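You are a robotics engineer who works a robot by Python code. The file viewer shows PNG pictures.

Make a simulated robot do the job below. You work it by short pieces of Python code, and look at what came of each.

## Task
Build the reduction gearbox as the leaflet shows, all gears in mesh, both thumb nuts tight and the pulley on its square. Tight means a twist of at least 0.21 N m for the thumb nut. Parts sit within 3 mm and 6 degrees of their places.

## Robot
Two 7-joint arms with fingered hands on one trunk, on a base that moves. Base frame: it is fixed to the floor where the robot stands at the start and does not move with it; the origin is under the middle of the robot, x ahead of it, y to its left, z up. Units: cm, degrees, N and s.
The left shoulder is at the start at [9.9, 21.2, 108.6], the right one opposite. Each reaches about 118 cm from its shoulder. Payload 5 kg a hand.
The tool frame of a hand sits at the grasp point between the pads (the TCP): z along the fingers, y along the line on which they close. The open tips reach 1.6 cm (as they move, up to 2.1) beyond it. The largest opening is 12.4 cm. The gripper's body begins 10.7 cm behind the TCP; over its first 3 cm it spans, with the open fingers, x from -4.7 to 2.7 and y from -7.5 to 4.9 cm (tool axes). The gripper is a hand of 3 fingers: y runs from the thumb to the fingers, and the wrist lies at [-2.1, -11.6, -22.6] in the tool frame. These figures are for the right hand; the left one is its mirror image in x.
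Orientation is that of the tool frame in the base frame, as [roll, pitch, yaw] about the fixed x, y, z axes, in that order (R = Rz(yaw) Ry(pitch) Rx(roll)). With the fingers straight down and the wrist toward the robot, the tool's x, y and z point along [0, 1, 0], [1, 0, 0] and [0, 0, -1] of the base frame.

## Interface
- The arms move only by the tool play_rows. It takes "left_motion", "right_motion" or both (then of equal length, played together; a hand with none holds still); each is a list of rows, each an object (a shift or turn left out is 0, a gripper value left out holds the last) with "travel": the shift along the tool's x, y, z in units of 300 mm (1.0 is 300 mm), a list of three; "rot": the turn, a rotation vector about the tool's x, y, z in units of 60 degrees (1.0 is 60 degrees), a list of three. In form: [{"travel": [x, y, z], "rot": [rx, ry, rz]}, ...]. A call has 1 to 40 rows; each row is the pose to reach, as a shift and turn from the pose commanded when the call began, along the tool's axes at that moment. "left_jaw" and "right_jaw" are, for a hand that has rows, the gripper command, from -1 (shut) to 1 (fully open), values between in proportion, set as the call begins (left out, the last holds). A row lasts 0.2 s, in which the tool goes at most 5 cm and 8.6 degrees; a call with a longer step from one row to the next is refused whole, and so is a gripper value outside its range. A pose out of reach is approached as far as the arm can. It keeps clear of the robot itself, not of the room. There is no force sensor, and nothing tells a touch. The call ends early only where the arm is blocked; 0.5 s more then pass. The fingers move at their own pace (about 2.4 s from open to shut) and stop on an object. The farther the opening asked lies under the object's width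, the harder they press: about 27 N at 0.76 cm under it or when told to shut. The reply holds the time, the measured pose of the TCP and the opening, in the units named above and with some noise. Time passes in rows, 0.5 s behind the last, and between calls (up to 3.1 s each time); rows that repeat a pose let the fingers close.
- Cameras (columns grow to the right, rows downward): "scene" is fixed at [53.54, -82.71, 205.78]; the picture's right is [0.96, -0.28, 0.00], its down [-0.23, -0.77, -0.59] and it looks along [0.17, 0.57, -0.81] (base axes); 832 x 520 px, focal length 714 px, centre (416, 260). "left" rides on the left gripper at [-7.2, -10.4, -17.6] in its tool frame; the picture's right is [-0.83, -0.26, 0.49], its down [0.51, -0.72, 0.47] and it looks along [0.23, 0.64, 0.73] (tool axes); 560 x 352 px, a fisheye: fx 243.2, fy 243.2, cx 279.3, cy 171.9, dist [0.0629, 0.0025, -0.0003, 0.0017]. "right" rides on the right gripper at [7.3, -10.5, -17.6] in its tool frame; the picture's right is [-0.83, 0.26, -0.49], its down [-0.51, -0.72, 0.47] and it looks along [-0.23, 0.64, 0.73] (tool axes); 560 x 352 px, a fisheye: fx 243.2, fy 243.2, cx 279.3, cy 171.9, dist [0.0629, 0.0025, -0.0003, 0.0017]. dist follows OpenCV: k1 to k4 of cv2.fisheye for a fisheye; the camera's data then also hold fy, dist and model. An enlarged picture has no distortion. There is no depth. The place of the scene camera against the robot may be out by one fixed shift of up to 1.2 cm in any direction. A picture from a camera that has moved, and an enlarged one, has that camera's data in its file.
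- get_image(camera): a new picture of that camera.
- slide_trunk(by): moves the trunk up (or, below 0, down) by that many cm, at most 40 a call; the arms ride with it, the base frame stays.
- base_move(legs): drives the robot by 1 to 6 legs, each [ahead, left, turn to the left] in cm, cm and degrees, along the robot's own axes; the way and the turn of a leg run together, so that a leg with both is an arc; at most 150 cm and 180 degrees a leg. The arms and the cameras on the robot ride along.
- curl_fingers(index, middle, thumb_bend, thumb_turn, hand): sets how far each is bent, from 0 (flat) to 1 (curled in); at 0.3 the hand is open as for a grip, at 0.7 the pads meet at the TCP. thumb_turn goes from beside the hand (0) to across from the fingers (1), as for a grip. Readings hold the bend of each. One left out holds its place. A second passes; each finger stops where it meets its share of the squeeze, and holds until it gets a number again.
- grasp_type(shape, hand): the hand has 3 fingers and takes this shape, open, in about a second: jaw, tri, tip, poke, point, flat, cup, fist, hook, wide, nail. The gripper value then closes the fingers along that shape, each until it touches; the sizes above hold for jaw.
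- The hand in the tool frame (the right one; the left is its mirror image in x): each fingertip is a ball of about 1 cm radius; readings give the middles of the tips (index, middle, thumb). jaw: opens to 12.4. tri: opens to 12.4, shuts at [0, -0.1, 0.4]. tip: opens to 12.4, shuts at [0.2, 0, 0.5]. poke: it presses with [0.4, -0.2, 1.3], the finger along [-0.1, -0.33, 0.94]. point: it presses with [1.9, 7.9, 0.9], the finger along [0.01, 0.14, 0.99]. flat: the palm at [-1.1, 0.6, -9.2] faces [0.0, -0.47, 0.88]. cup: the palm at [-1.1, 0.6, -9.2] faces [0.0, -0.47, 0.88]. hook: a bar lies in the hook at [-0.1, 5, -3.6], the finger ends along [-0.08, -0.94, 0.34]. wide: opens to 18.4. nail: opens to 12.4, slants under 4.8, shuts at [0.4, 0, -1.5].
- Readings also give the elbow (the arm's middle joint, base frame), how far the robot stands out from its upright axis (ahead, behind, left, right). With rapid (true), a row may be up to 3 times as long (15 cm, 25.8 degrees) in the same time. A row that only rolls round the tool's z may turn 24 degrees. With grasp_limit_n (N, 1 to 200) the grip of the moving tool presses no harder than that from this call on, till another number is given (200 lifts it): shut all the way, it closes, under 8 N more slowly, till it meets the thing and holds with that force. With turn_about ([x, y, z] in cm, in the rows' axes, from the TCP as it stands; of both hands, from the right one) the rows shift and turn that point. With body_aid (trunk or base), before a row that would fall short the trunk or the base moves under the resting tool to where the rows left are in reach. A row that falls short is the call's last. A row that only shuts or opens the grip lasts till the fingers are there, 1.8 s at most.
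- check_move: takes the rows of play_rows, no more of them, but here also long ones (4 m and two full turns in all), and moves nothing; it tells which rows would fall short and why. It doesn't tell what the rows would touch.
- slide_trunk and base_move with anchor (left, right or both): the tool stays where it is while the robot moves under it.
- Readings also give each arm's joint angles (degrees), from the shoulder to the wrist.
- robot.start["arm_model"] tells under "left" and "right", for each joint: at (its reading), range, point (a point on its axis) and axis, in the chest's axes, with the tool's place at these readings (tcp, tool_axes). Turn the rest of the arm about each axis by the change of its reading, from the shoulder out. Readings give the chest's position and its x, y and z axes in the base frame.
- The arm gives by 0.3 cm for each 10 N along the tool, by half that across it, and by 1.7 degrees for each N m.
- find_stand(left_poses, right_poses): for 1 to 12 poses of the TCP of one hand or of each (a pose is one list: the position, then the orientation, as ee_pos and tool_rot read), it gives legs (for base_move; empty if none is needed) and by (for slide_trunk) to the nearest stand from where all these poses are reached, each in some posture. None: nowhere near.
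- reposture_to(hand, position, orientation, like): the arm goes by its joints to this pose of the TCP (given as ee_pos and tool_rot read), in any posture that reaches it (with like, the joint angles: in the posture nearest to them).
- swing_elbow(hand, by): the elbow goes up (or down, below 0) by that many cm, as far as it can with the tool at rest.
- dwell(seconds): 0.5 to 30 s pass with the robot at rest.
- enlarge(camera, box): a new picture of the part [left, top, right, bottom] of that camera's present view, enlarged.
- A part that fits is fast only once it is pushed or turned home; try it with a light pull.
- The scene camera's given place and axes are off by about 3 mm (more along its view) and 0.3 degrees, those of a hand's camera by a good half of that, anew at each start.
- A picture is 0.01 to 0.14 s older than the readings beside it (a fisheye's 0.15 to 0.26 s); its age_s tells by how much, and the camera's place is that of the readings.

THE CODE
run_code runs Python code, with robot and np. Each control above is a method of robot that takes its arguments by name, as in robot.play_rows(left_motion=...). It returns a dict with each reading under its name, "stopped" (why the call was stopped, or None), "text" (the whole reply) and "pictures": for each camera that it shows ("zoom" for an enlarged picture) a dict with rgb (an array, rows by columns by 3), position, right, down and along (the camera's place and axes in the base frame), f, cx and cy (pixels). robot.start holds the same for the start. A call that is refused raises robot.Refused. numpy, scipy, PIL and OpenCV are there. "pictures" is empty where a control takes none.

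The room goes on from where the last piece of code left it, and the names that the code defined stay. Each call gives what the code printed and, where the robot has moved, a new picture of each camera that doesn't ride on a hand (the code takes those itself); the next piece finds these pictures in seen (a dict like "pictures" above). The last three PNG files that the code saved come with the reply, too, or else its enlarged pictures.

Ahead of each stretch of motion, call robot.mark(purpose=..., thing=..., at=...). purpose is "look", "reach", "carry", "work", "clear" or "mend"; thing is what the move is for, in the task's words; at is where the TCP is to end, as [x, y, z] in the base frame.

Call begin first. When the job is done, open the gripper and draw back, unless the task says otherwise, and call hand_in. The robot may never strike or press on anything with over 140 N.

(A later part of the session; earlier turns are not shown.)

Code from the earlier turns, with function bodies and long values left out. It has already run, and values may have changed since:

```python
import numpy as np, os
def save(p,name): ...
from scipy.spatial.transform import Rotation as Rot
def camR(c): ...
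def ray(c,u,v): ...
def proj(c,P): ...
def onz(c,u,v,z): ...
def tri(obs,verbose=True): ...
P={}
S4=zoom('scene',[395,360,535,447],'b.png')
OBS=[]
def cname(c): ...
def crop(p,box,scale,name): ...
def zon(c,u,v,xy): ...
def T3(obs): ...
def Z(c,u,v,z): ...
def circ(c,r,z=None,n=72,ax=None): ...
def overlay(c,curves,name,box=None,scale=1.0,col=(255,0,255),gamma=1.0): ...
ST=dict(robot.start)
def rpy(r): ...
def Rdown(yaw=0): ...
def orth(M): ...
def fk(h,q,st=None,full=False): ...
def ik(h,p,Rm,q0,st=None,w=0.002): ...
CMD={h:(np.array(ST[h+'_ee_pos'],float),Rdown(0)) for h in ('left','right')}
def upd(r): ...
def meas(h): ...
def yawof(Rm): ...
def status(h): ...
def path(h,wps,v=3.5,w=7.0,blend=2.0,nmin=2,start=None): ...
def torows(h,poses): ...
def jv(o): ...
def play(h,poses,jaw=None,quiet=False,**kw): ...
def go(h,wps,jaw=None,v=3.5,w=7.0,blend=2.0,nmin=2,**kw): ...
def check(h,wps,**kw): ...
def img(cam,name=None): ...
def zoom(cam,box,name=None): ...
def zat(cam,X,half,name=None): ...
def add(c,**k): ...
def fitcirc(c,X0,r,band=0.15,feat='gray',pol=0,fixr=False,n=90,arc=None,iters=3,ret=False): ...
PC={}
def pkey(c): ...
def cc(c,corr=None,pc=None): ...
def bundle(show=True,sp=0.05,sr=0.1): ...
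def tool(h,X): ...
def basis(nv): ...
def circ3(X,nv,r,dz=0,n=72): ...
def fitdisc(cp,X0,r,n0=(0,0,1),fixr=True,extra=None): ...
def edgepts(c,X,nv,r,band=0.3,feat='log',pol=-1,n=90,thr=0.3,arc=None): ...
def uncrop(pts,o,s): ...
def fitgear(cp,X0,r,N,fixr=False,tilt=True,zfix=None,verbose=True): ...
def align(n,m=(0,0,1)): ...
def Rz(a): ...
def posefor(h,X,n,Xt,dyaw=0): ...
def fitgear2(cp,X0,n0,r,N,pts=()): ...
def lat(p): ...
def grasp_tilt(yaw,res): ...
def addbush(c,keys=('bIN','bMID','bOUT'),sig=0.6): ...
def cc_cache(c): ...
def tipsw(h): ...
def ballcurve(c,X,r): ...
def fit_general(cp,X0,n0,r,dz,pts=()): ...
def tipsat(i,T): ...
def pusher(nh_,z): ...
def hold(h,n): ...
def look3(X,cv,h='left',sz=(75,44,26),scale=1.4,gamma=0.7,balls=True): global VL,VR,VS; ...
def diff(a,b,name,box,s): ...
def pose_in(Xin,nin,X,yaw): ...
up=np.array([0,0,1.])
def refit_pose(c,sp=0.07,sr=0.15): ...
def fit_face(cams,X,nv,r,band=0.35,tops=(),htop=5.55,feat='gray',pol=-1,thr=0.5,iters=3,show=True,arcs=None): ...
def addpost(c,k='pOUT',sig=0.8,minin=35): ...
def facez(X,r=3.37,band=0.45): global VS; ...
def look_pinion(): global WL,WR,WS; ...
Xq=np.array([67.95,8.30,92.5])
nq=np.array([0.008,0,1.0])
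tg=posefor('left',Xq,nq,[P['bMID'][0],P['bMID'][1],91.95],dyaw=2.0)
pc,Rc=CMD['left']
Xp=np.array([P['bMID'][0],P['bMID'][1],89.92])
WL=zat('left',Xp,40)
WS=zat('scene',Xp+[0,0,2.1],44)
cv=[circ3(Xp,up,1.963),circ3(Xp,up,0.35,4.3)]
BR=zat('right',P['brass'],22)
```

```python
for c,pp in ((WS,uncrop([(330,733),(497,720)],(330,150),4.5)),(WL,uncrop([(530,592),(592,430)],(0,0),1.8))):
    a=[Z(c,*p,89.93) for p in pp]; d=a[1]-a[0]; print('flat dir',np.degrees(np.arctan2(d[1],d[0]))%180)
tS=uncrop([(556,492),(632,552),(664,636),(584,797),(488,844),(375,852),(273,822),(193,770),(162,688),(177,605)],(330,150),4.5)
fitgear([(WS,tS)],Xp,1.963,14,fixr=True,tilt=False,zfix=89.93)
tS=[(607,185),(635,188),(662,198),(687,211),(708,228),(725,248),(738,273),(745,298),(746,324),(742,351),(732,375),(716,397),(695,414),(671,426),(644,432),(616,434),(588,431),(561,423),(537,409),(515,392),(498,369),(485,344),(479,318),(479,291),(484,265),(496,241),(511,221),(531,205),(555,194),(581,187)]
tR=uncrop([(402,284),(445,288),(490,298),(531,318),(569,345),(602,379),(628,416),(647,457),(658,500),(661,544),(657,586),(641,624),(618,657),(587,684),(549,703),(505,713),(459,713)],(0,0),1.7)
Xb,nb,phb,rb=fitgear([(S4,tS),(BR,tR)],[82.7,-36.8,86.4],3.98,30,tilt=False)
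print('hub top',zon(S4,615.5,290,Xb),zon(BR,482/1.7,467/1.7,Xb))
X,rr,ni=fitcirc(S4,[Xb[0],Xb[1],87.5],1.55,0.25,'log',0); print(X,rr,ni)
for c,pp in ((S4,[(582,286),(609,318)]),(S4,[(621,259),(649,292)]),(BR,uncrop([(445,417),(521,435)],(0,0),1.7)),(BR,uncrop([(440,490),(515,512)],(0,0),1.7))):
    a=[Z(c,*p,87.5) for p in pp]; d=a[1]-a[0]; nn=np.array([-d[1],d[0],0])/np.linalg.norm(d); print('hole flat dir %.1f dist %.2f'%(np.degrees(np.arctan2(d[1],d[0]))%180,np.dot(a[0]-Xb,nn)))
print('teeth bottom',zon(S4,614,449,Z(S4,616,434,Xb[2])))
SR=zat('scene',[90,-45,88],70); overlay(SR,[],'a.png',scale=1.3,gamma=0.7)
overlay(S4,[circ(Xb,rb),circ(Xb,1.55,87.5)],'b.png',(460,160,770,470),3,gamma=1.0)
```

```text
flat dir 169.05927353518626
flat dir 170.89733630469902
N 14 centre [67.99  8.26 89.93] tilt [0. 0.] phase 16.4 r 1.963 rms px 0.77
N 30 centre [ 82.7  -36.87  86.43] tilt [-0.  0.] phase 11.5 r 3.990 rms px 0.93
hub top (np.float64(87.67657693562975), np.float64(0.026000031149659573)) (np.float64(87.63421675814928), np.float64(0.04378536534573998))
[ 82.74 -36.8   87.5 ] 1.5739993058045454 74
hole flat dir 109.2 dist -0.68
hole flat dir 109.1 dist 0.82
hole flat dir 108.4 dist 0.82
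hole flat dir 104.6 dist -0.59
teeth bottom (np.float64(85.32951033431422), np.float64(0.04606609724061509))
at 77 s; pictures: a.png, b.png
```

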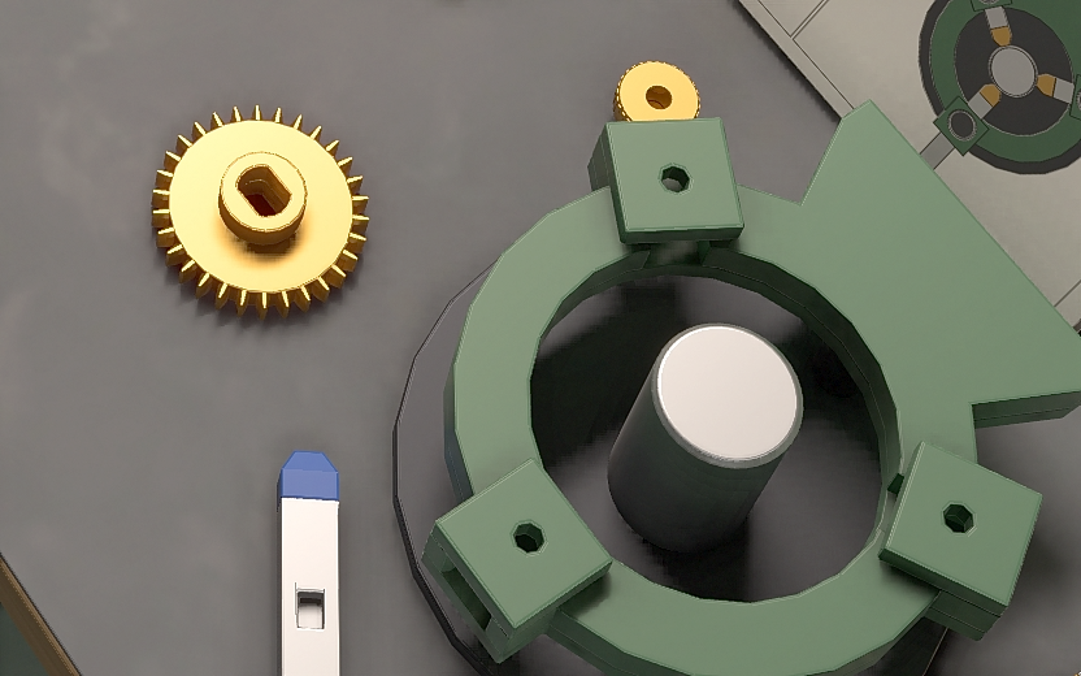

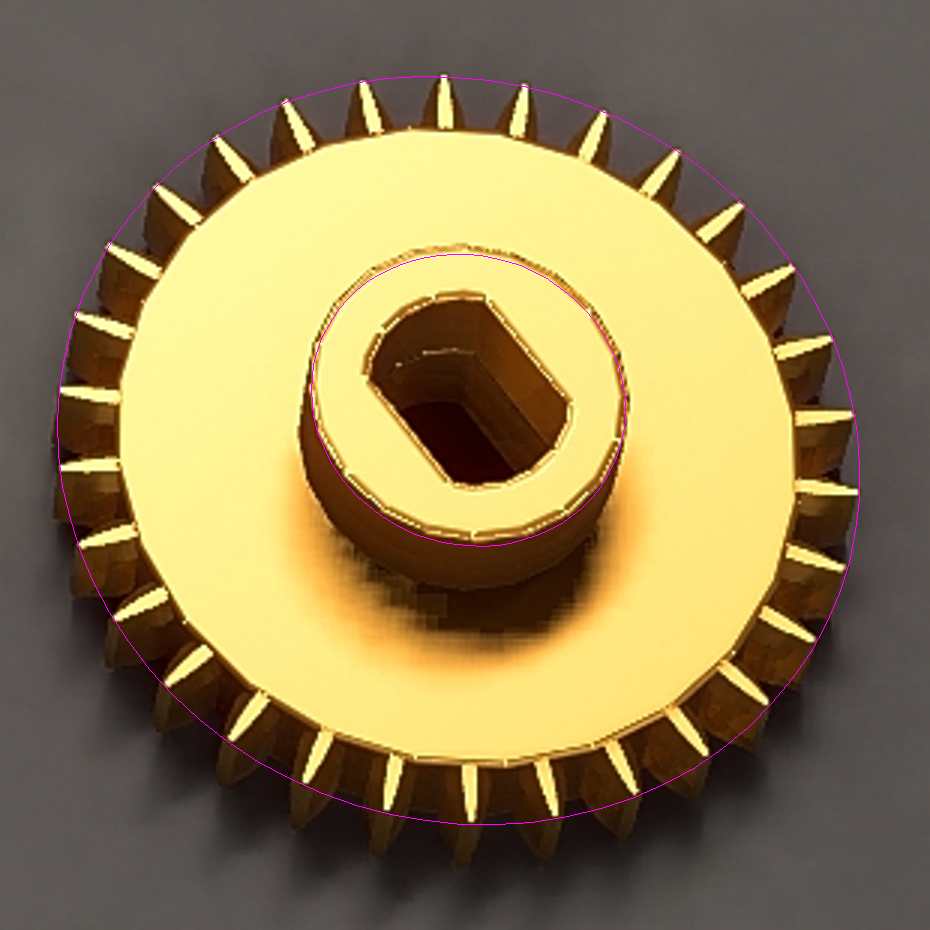

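```python
Xbr=np.array([82.7,-36.87,86.43])
print('lug corners',zon(SR,591/1.3,160/1.3,[91,-42]),[Z(SR,u/1.3,v/1.3,94) for u,v in ((605,123),(720,118),(622,240),(452,370),(535,460))])
for yaw in (-43,-35,-28): print(yaw,ik('right',np.array([82.7,-36.9,88]),Rdown(yaw),ST['right_joint angles']))
for yaw in (20,28,35): print(yaw,ik('right',np.array([68,8.3,93]),Rdown(yaw),ST['right_joint angles']))
def play2(pl,pr,jl=None,jr=None,**kw):
    n=max(len(pl),len(pr)); pl=pl+[pl[-1]]*(n-len(pl)); pr=pr+[pr[-1]]*(n-len(pr))
    a={'left_motion':torows('left',pl),'right_motion':torows('right',pr)}
    if jl is not None: a['left_jaw']=jl
    if jr is not None: a['right_jaw']=jr
    r=robot.play_rows(**a,**kw); upd(r); CMD['left']=pl[-1]; CMD['right']=pr[-1]
    status('left'); status('right')
    if r['stopped']: print(r['text'])
    return r
Rg=Rdown(-38); offR=np.array([-0.3,0.1,0])
pg=np.array([Xbr[0],Xbr[1],88.0])-Rg@offR
check('right',[(pg+[0,0,5],Rg),(pg,Rg)])
```

```text
lug corners (np.float64(96.57137893486394), np.float64(0.7030291018759527)) [array([ 93.45, -40.37,  94.  ]), array([ 97.38, -41.35,  94.  ]), array([ 92.23, -44.55,  94.  ]), array([ 84.89, -47.18,  94.  ]), array([ 86.33, -50.82,  94.  ])]
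-43 (array([ 100.2 ,   51.29,  -52.44,  101.73, -140.88,  102.86, -104.89]), np.float64(0.0004992293837140788))
-35 (array([  99.09,   52.93,  -51.24,  102.66, -138.94,   97.83, -111.69]), np.float64(0.0004706431354202221))
-28 (array([  98.11,   54.25,  -50.13,  103.1 , -136.79,   93.47, -117.92]), np.float64(0.00044998918061625094))
20 (array([ 107.35,   23.36,  -60.64,  117.67, -130.74,   99.28, -122.74]), np.float64(0.0004667126866996593))
28 (array([ 106.5 ,   24.49,  -59.32,  117.26, -127.73,   95.  , -130.74]), np.float64(0.0004114293384527014))
35 (array([ 105.78,   25.26,  -58.14,  116.56, -124.64,   91.68, -138.03]), np.float64(0.00037327212604350274))
every row is in reach
right fingertips at the last pose, as now bent (base frame): [[88.9, -40.4, 87.6], [87.5, -42.4, 87.5], [77.1, -32.3, 87.8]]
at 77 s; pictures: scene
```

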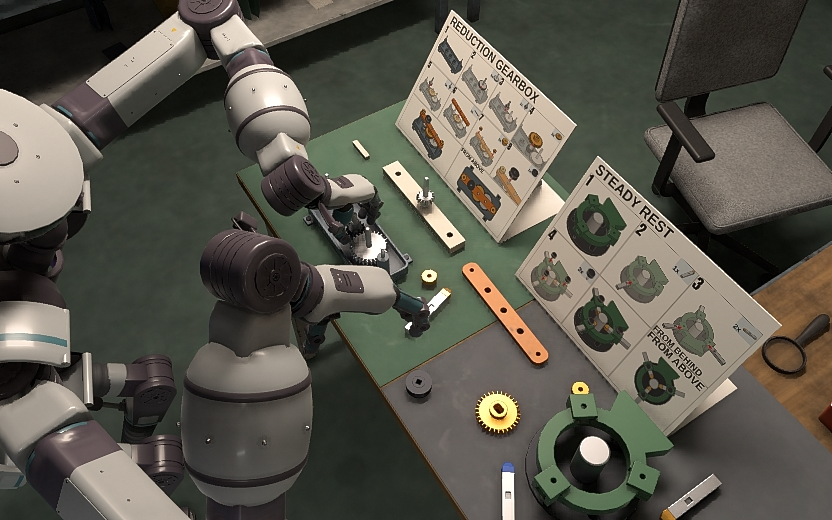

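```python
pc,Rc=CMD['left']
robot.mark(purpose='reach',thing='brass gear',at=pg.tolist())
pl=path('left',[(pc+[0,0,8.5],Rc),(np.array([78,28,100.5]),Rdown(-30))],v=3.2,blend=1.5)
pr=path('right',[(pg+[-1,0.3,11],Rg),(pg+[0,0,4.0],Rg)],v=2.9,blend=3)
print(len(pl),len(pr))
r=play2(pl,pr,jr=jv(4.8))
RB=zat('right',Xbr,55)
overlay(RB,[circ(Xbr,3.99),circ(Xbr,1.58,87.65)]+[(ballcurve(RB,t,1.0),(255,255,0)) for t in tipsw('right')],'a.png',scale=1.7,gamma=0.8)
R1=img('right','b.png'); L1=img('left','c.png')
```

```text
15 16
left t 80.9 pos [ 77.95  28.06 100.35] yaw -29.8 err [-0.05  0.06 -0.15] rot err [-0.1  -0.17  0.2 ] open 4.78 stopped None
   q [141.2, 62.7, -92.0, 103.7, 91.5, -63.0, 13.1] tips [[-0.89, 3.39, 0.55], [1.5, 3.38, 0.6], [-0.03, -3.5, 0.36]]
right t 80.9 pos [ 82.95 -36.71  91.91] yaw -37.9 err [ 0.14 -0.14 -0.09] rot err [ 0.02 -0.14  0.1 ] open 4.73 stopped None
   q [110.6, 54.6, -62.3, 102.0, -133.1, 98.5, -106.1] tips [[0.89, 3.4, 0.56], [-1.46, 3.33, 0.51], [-0.06, -3.41, 0.39]]
at 81 s; pictures: scene, a.png, b.png, c.png
```

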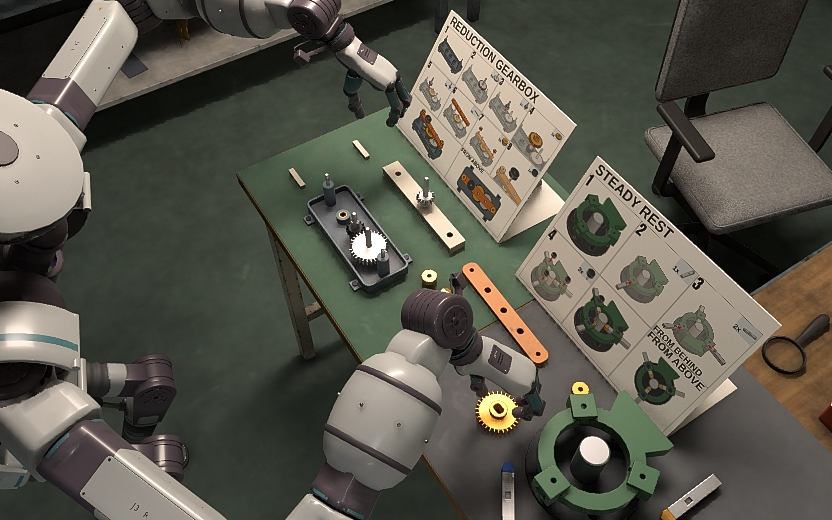

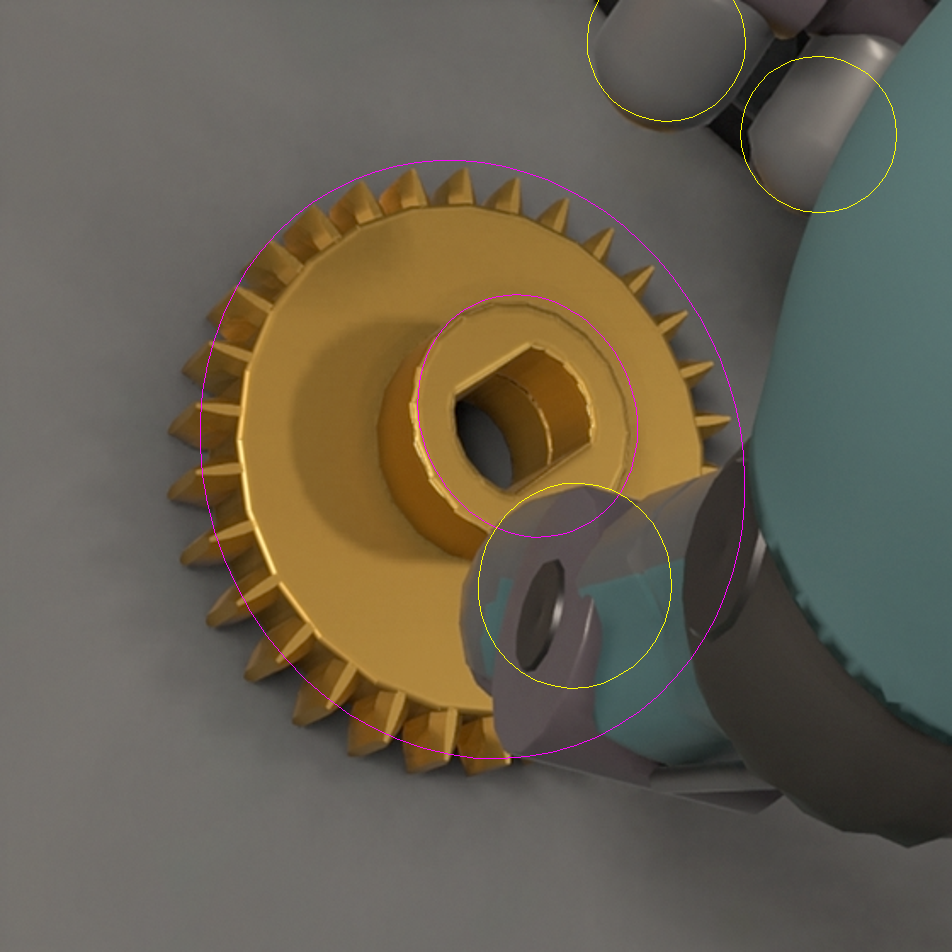

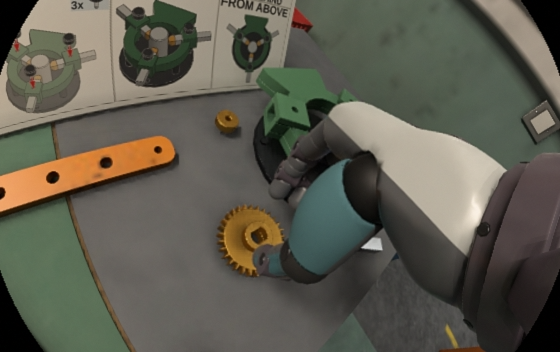

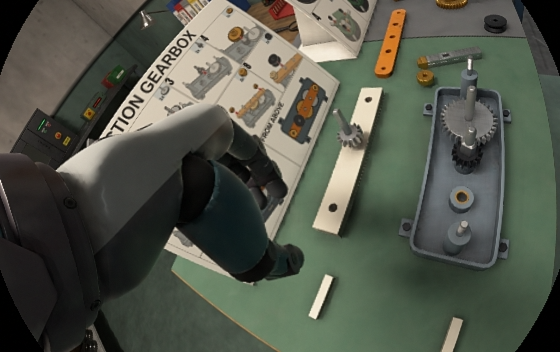

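```python
RB2=zoom('right',[35,125,185,215]); RB3=zat('right',P['nut2'],30)
overlay(RB2,[(P[k],(0,255,255)) for k in ('h3','h4','h5')],'a.png',scale=1.7)
overlay(RB3,[(P['nut2'],(0,255,255))],'b.png',scale=1.5)
tR=uncrop([(362,181),(414,168),(467,168),(519,177),(568,198),(612,228),(654,266),(687,311),(713,363),(730,420),(236,288),(211,343),(197,407),(196,474),(210,540),(238,605),(280,661),(330,707),(388,741),(448,762),(509,765)],(0,0),1.7)
X,_,ph,rr=fitgear([(RB,tR)],Xbr,3.985,30,fixr=True,tilt=False)
X2,_,ph,rr=fitgear([(RB,tR),(S4,tS)],Xbr,3.985,30,fixr=True,tilt=False)
print(tool('right',X))
```

```text
N 30 centre [ 82.66 -36.85  86.29] tilt [0. 0.] phase 11.6 r 3.985 rms px 0.54
N 30 centre [ 82.68 -36.83  86.33] tilt [0. 0.] phase 11.6 r 3.985 rms px 1.17
[-0.3  -0.16  5.62]
at 81 s; pictures: a.png, b.png
```

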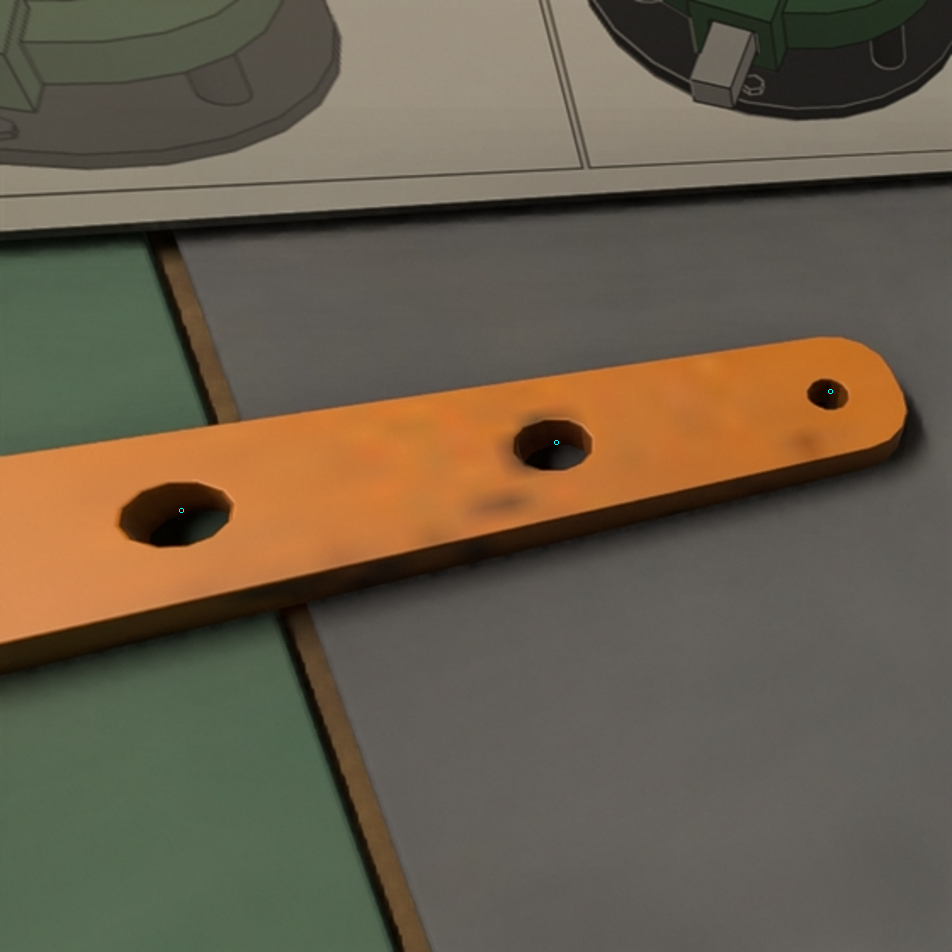

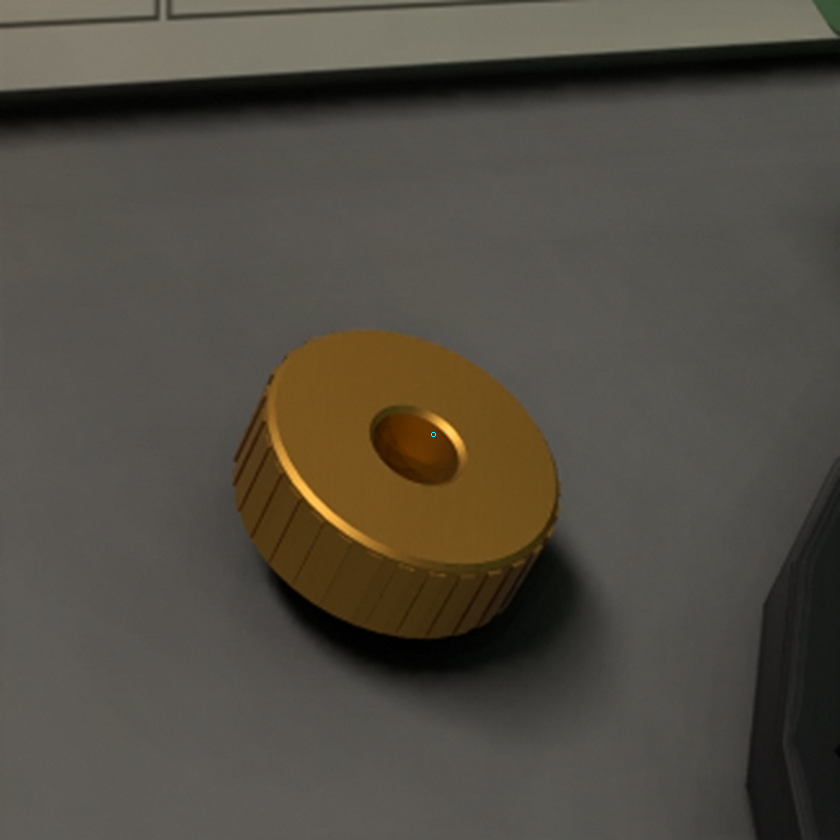

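```python
OBS[:]=[o for o in OBS if o[1] not in('bigC','brass')]
add(RB2,h3=(177/1.7,514/1.7),h4=(553/1.7,445/1.7),h5=(828/1.7,394/1.7)); add(RB3,nut2=(419/1.5,445/1.5))
for c,t in ((RB,tR),(S4,tS),(BR,uncrop([(402,284),(445,288),(490,298),(531,318),(569,345),(602,379),(628,416),(647,457),(658,500),(661,544),(657,586),(641,624),(618,657),(587,684),(549,703),(505,713),(459,713)],(0,0),1.7))):
    X,_,ph,rr=fitgear([(c,t)],Xbr,3.985,30,fixr=True,tilt=False,zfix=86.35,verbose=False); uv=proj(cc(c),X); OBS.append((c,'brassF',uv[0],uv[1],0.6))
bundle(show=False,sp=0.07,sr=0.15)
for k in ('bIN','bMID','bOUT','sIN','sOUT','pOUT','brassF','nut1','nut2','pulley','h1','h2','h3','h4','h5'): print(k,P[k])
print(PC[pkey(RB)])
pc,Rc=CMD['right']
pg=pc+Rc@np.array([0,-0.22,4.05])
r=go('right',[(pg+[0,0,1.2],Rc),(pg,Rc)],v=1.2,blend=0.5)
Xbr=P['brassF'].copy()
RB=zat('right',Xbr+[0,0,0.5],60); SB=zat('scene',Xbr+[0,0,2],44)
for c,n in ((RB,'a.png'),(SB,'b.png')):
    overlay(c,[circ(Xbr,3.99),circ(Xbr,1.58,Xbr[2]+1.22)]+[(ballcurve(c,t,1.0),(255,255,0)) for t in tipsw('right')],n,scale=1.6,gamma=0.8)
print(tipsw('right'),tool('right',Xbr))
```

```text
{'scene': array([ 0.17,  0.72,  0.4 , -0.31,  0.16,  0.21]), 'left': array([-0.05,  0.08, -0.17,  0.13,  0.14, -0.22]), 'right': array([ 0.08,  0.12,  0.1 , -0.07, -0.03, -0.01])} rms 0.40745257750828273 cost 40.44240092335761
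bIN [66.43 13.63 88.32]
bMID [67.94  8.35 88.28]
bOUT [69.45  3.08 88.26]
sIN [64.86 19.08 95.53]
sOUT [71.02 -2.41 95.44]
pOUT [71.01 -2.39 92.44]
brassF [ 82.65 -36.85  86.4 ]
nut1 [79.51 -5.83 87.16]
nut2 [ 98.25 -37.32  87.11]
pulley [ 70.75 -27.58  87.06]
h1 [88.36 -6.46 86.41]
h2 [ 89.78 -11.98  86.38]
h3 [ 91.14 -17.31  86.39]
h4 [ 92.49 -22.62  86.39]
h5 [ 93.92 -28.14  86.37]
[ 0.03 -0.01 -0.01  0.05  0.07  0.  ]
right t 82.3 pos [ 82.65 -36.61  88.07] yaw -37.9 err [ 0.02 -0.17  0.12] rot err [-0.12 -0.16  0.1 ] open 4.72 stopped None
   q [107.7, 55.3, -63.3, 102.9, -134.9, 95.8, -104.2] tips [[0.89, 3.4, 0.56], [-1.46, 3.33, 0.51], [0.07, -3.43, 0.28]]
[array([ 85.88, -38.  ,  87.52]), array([ 84.38, -39.81,  87.57]), array([ 79.99, -34.45,  87.78])] [-0.19  0.15  1.67]
at 82 s; pictures: scene, a.png, b.png
```

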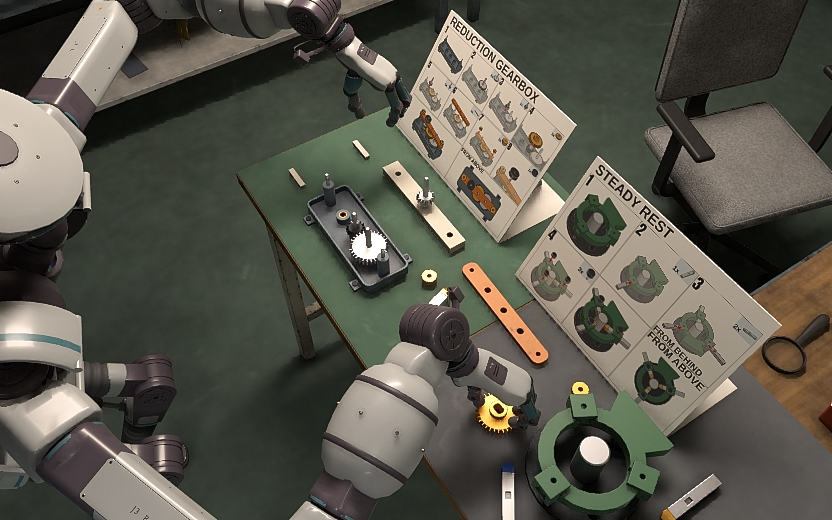

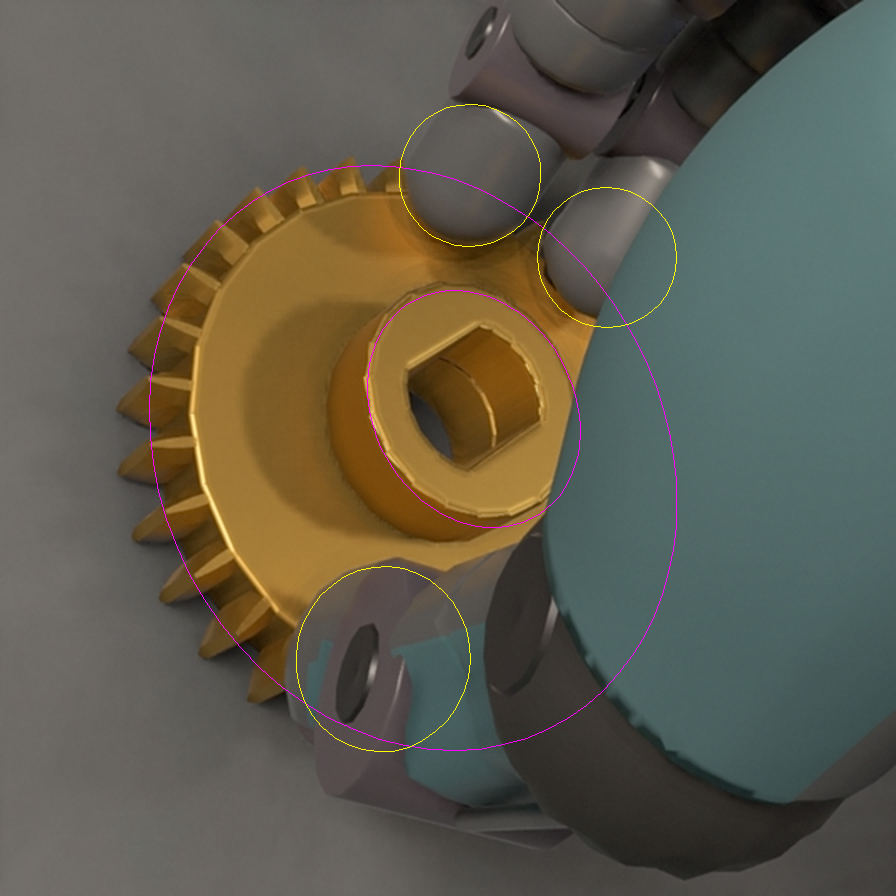

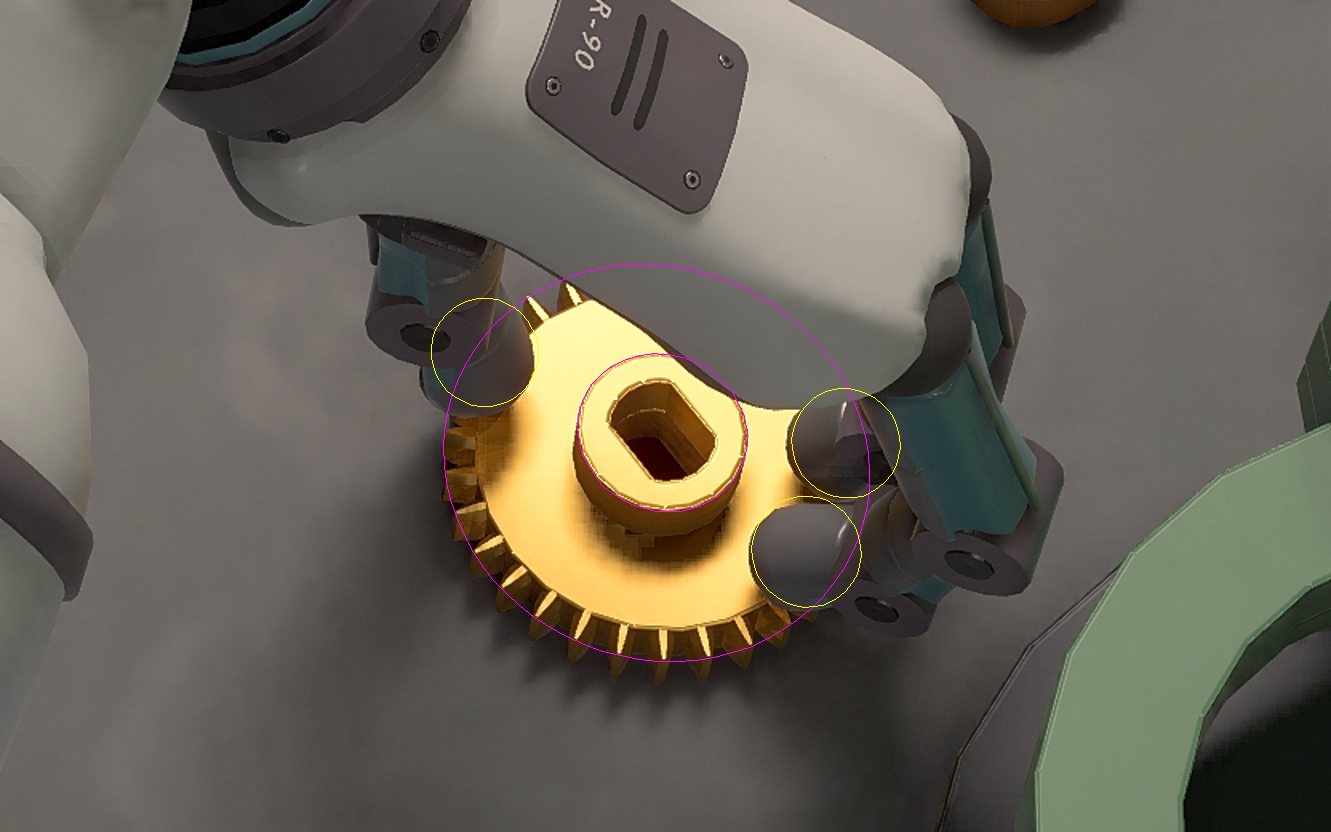

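```python
pc,Rc=CMD['right']
Rt=Rc@Rot.from_rotvec([np.radians(-2.0),0,0]).as_matrix()
print((Rt@np.array([0,-3.4,0]))[2],(Rt@np.array([0,3.4,0]))[2])
p2=pc+Rc@np.array([0.08,0.08,0.22])
r=play('right',path('right',[(p2,Rt)],nmin=2))
print(tipsw('right'),tool('right',Xbr))
RB=zat('right',Xbr+[0,0,0.5],60); SB=zat('scene',Xbr+[0,0,2],44)
for c,n in ((RB,'a.png'),(SB,'b.png')):
    overlay(c,[circ(Xbr,3.99),circ(Xbr,1.58,Xbr[2]+1.22)]+[(ballcurve(c,t,1.0),(255,255,0)) for t in tipsw('right')],n,scale=1.6,gamma=0.8)
```

```text
-0.11865828878850329 0.11865828878850329
right t 83.2 pos [ 82.66 -36.68  87.93] yaw -37.9 err [-0.08 -0.26  0.2 ] rot err [0.06 0.08 0.1 ] open 4.89 stopped None
   q [107.4, 55.5, -63.7, 103.8, -136.6, 95.6, -103.5] tips [[0.85, 3.3, 0.44], [-1.54, 3.41, 0.47], [0.08, -3.44, 0.29]]
[array([ 85.8 , -38.04,  87.6 ]), array([ 84.42, -40.  ,  87.57]), array([ 80.  , -34.51,  87.53])] [-0.14  0.05  1.53]
at 83 s; pictures: scene, a.png, b.png
```

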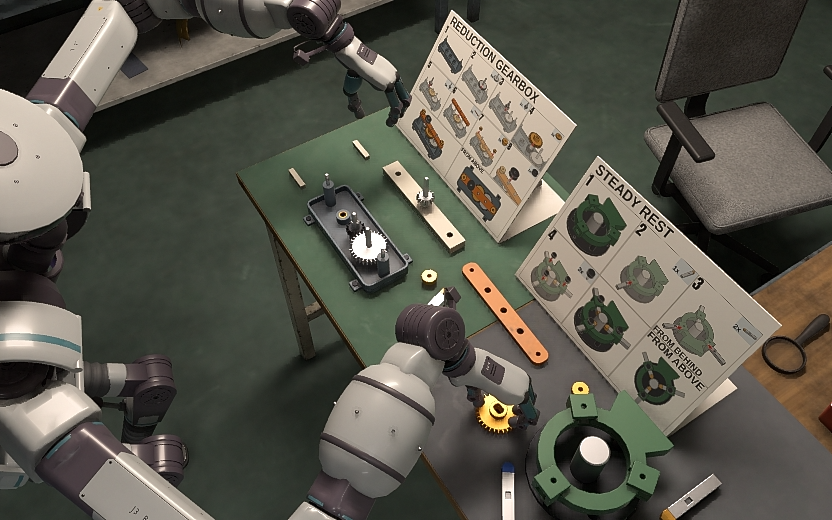

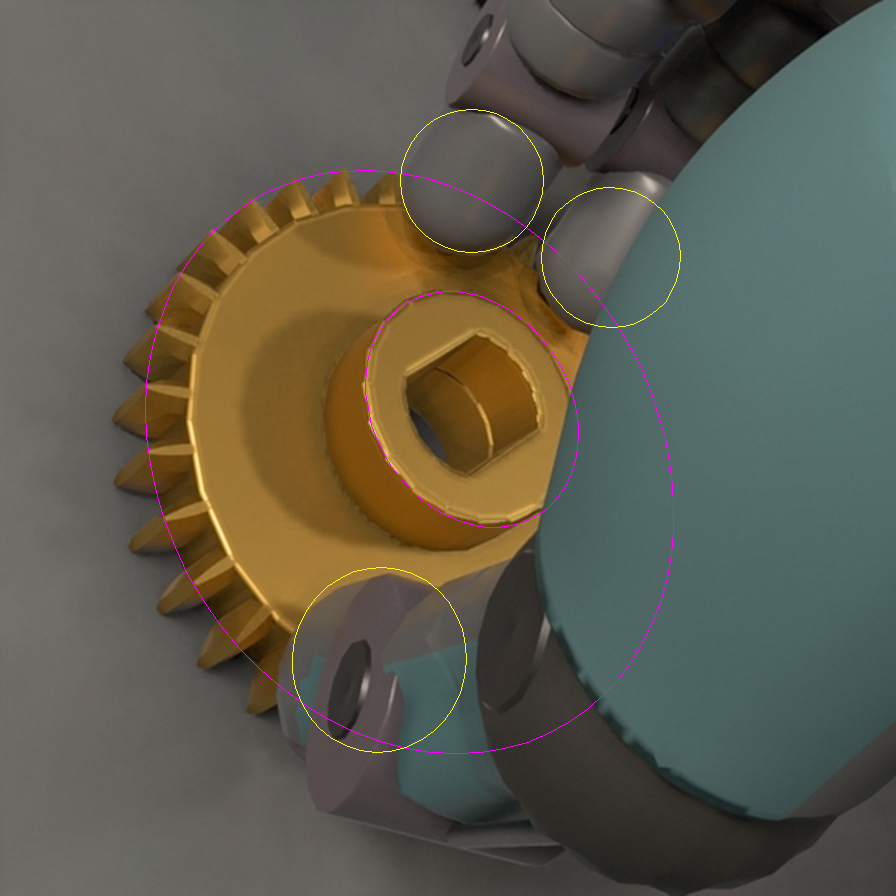

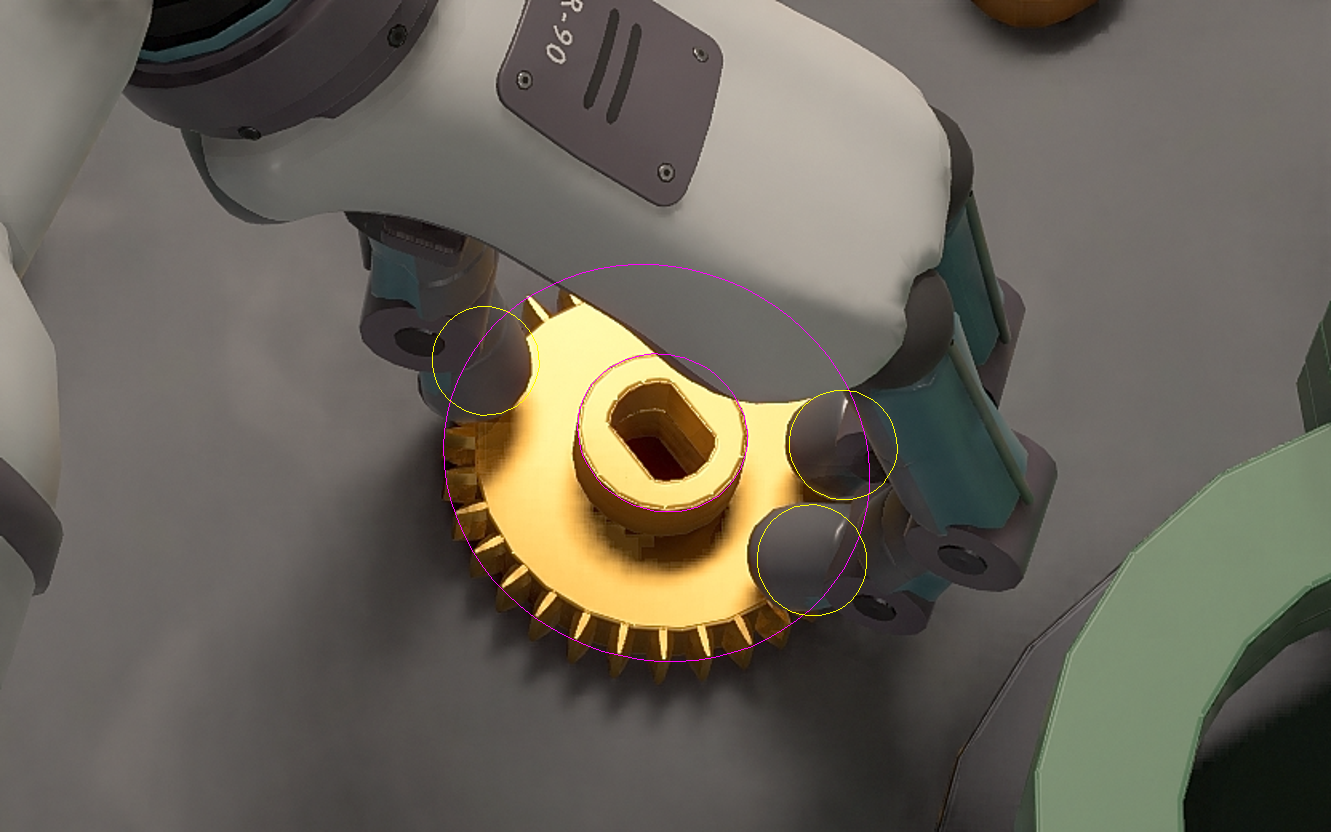

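```python
import inspect
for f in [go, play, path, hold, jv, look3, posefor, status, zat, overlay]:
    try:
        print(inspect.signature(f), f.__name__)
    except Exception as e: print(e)
print(CMD['right'], ST.keys() if hasattr(ST,'keys') else ST)
c=img('right','a.png')
zat('scene',[82.7,-36.6,87],60,'b.png')
```

```text
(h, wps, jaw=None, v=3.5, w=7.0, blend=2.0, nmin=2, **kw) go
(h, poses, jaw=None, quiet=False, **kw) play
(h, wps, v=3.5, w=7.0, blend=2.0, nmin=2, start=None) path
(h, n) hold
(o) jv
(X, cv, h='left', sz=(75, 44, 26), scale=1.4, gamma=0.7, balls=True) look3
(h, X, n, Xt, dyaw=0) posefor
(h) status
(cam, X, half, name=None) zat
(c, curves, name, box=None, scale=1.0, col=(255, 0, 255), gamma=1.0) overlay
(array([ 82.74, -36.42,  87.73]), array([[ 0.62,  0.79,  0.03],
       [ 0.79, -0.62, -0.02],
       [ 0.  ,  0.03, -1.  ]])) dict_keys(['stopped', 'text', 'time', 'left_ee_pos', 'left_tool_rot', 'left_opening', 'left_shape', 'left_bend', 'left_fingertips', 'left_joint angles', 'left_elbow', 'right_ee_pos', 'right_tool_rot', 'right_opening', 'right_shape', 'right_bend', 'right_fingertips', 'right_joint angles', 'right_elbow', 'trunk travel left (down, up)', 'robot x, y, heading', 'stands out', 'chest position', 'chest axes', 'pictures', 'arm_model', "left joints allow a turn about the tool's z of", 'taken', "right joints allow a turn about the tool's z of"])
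at 83 s; pictures: a.png, b.png
```

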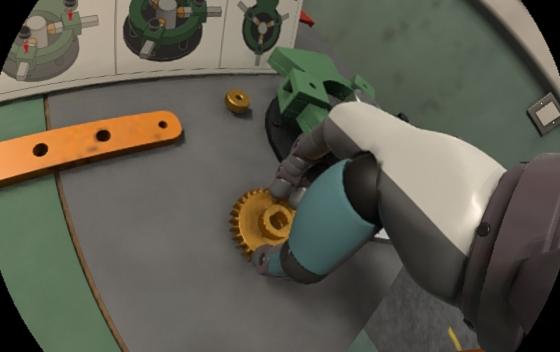

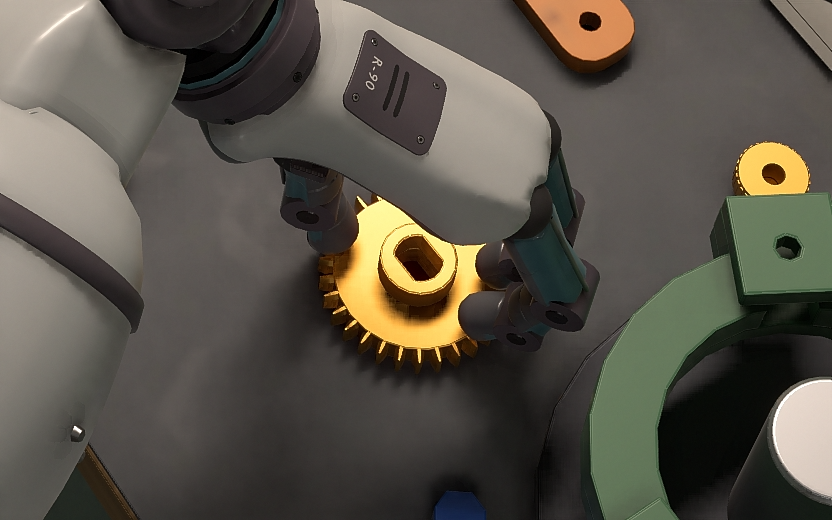

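```python
print(jv(4.8), jv(1.85))
r=play('right',hold('right',6),jaw=jv(1.85),grasp_limit_n=22)
status('right')
print(ST['right_fingertips'],ST['right_bend'])
c=img('right','a.png')
zat('scene',[82.7,-36.6,87],45,'b.png')
zat('right',[82.7,-36.6,87],50,'c.png')
```

```text
-0.22580645161290325 -0.7016129032258065
right t 84.8 pos [ 82.61 -36.77  87.96] yaw -38.0 err [-0.13 -0.35  0.23] rot err [0.26 0.17 0.  ] open 3.07 stopped None
   q [107.4, 55.5, -63.6, 103.7, -136.5, 95.6, -103.4] tips [[0.93, 2.27, 0.52], [-1.57, 1.96, 0.52], [0.01, -3.41, 0.37]]
right t 84.8 pos [ 82.61 -36.77  87.96] yaw -38.0 err [-0.13 -0.35  0.23] rot err [0.26 0.17 0.  ] open 3.07 stopped None
   q [107.4, 55.5, -63.6, 103.7, -136.5, 95.6, -103.4] tips [[0.93, 2.27, 0.52], [-1.57, 1.96, 0.52], [0.01, -3.41, 0.37]]
[[0.93, 2.27, 0.52], [-1.57, 1.96, 0.52], [0.01, -3.41, 0.37]] [0.62, 0.64, 0.57, 1.0]
at 85 s; pictures: scene, a.png, b.png, c.png
```

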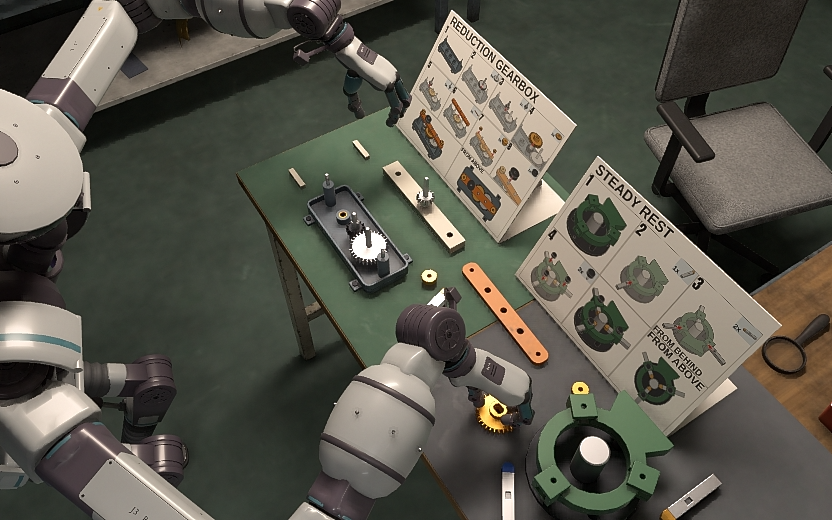

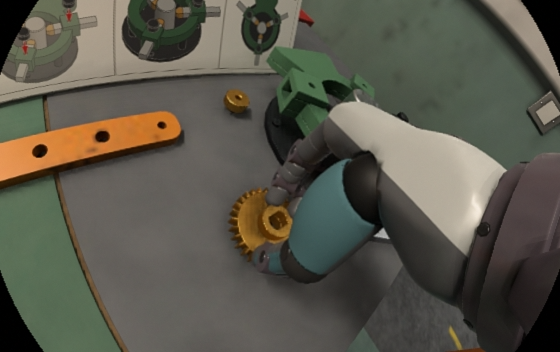

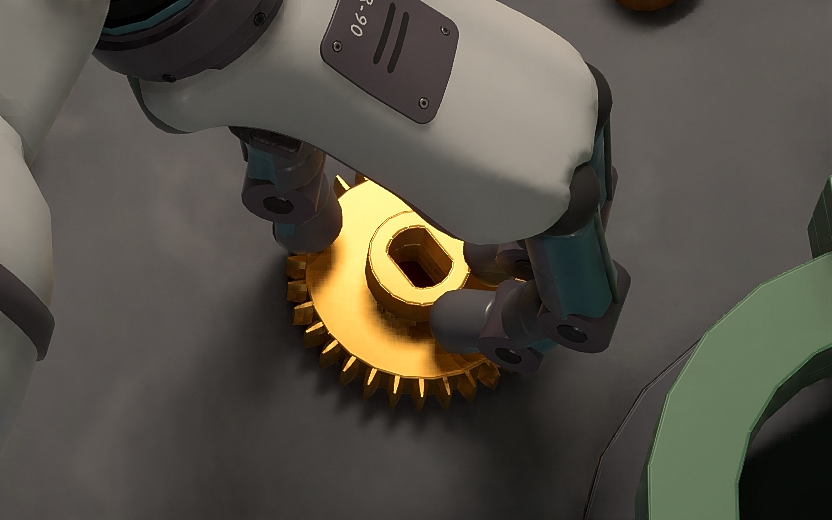

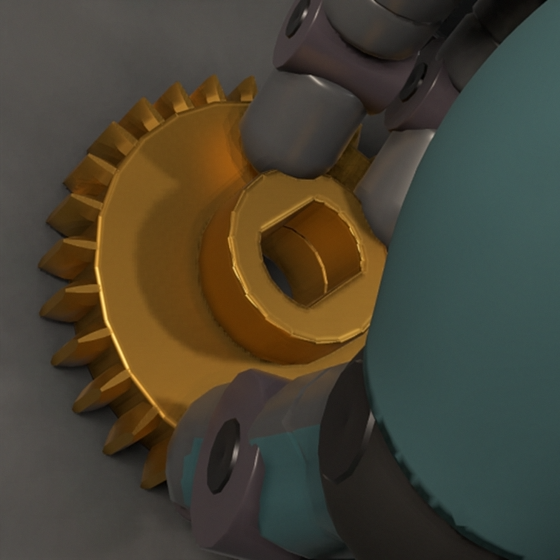

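```python
p,R=CMD['right']
r=play('right',[(p+np.array([0,0,0.15]),R)]*5,jaw=jv(1.85),grasp_limit_n=22)
print(ST['right_fingertips'],ST['right_bend'])
c=img('right','a.png')
zat('scene',[82.7,-36.6,87],45,'b.png')
zat('right',[82.7,-36.6,87],50,'c.png')
```

```text
right t 86.1 pos [ 82.73 -36.69  88.07] yaw -37.9 err [-0.01 -0.27  0.19] rot err [0.12 0.16 0.1 ] open 3.0 stopped None
   q [107.5, 55.4, -63.7, 103.6, -136.5, 95.6, -103.5] tips [[0.93, 2.27, 0.52], [-1.57, 1.96, 0.52], [0.01, -3.41, 0.37]]
[[0.93, 2.27, 0.52], [-1.57, 1.96, 0.52], [0.01, -3.41, 0.37]] [0.62, 0.64, 0.57, 1.0]
at 86 s; pictures: scene, a.png, b.png, c.png
```

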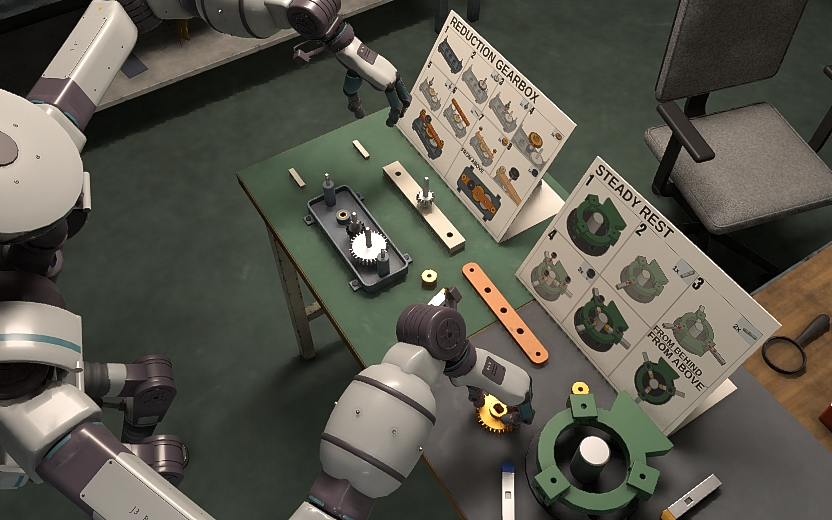

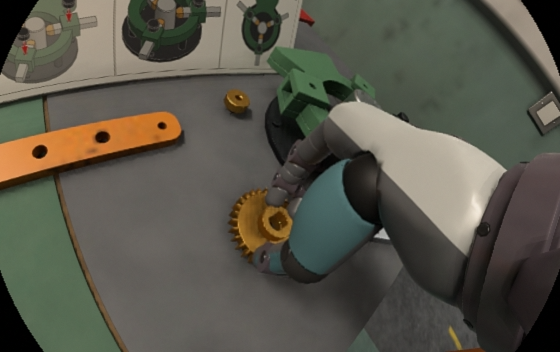

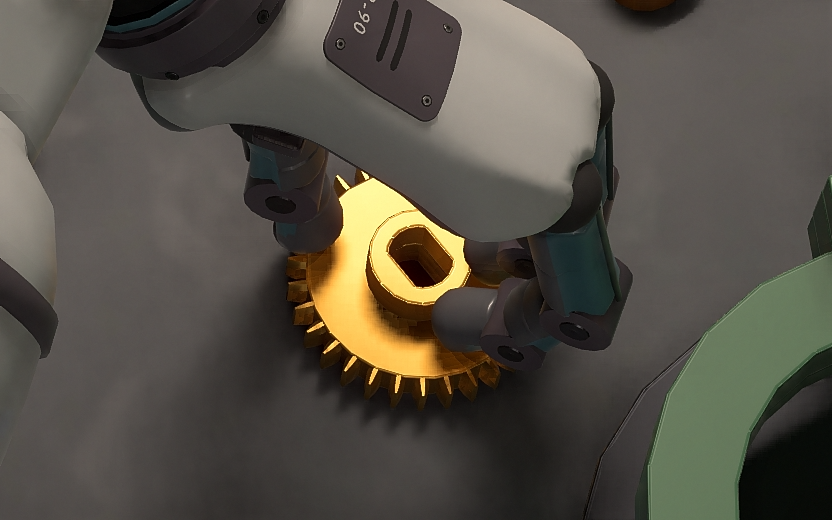

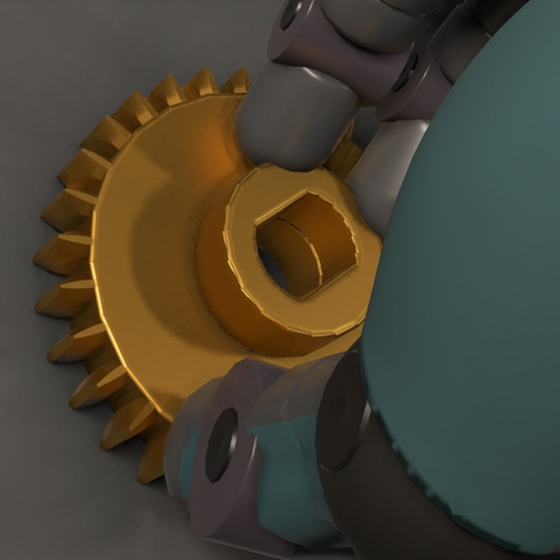

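```python
r=play('right',hold('right',5),jaw=jv(1.5),grasp_limit_n=22)
print(r['text'])
c=img('right','a.png')
zat('scene',[82.7,-36.6,87],45,'b.png')
zat('right',[82.7,-36.6,87],50,'c.png')
```

```text
right t 87.3 pos [ 82.73 -36.69  88.07] yaw -37.8 err [-0.01 -0.27  0.19] rot err [0.04 0.22 0.2 ] open 2.99 stopped None
   q [107.5, 55.4, -63.7, 103.6, -136.4, 95.6, -103.6] tips [[0.93, 2.27, 0.52], [-1.57, 1.96, 0.52], [0.01, -3.41, 0.37]]
time: 87.3
left_ee_pos: [77.9, 28.04, 100.4]
left_tool_rot: [179.8, -0.1, 60.2]
left_opening: 4.78
left_shape: jaw
left_bend: [0.55, 0.54, 0.55, 1.0]
left_fingertips: [[-0.89, 3.39, 0.55], [1.5, 3.38, 0.6], [-0.03, -3.5, 0.36]]
left_joint angles: [141.2, 62.7, -92.1, 103.7, 91.4, -63.0, 13.1]
left_elbow: [34.28, 61.96, 115.28]
right_ee_pos: [82.73, -36.69, 88.07]
right_tool_rot: [178.2, 0.1, 52.2]
right_opening: 2.99
right_shape: jaw
right_bend: [0.62, 0.64, 0.57, 1.0]
right_fingertips: [[0.93, 2.27, 0.52], [-1.57, 1.96, 0.52], [0.01, -3.41, 0.37]]
right_joint angles: [107.5, 55.4, -63.7, 103.6, -136.4, 95.6, -103.6]
right_elbow: [38.84, -58.8, 100.9]
right joints allow a turn about the tool's z of: [290.0, -60.0]
trunk travel left (down, up): [-27.5, 28.8]
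robot x, y, heading: [0.19, -0.16, -0.3]
stands out: [88.5, 29.7, 70.2, 67.9]
chest position: [8.15, 0.1, 109.99]
chest axes: [[0.8085, 0.0, -0.5885], [0.0, 1.0, 0.0001], [0.5885, -0.0001, 0.8085]]
at 87 s; pictures: scene, a.png, b.png, c.png
```

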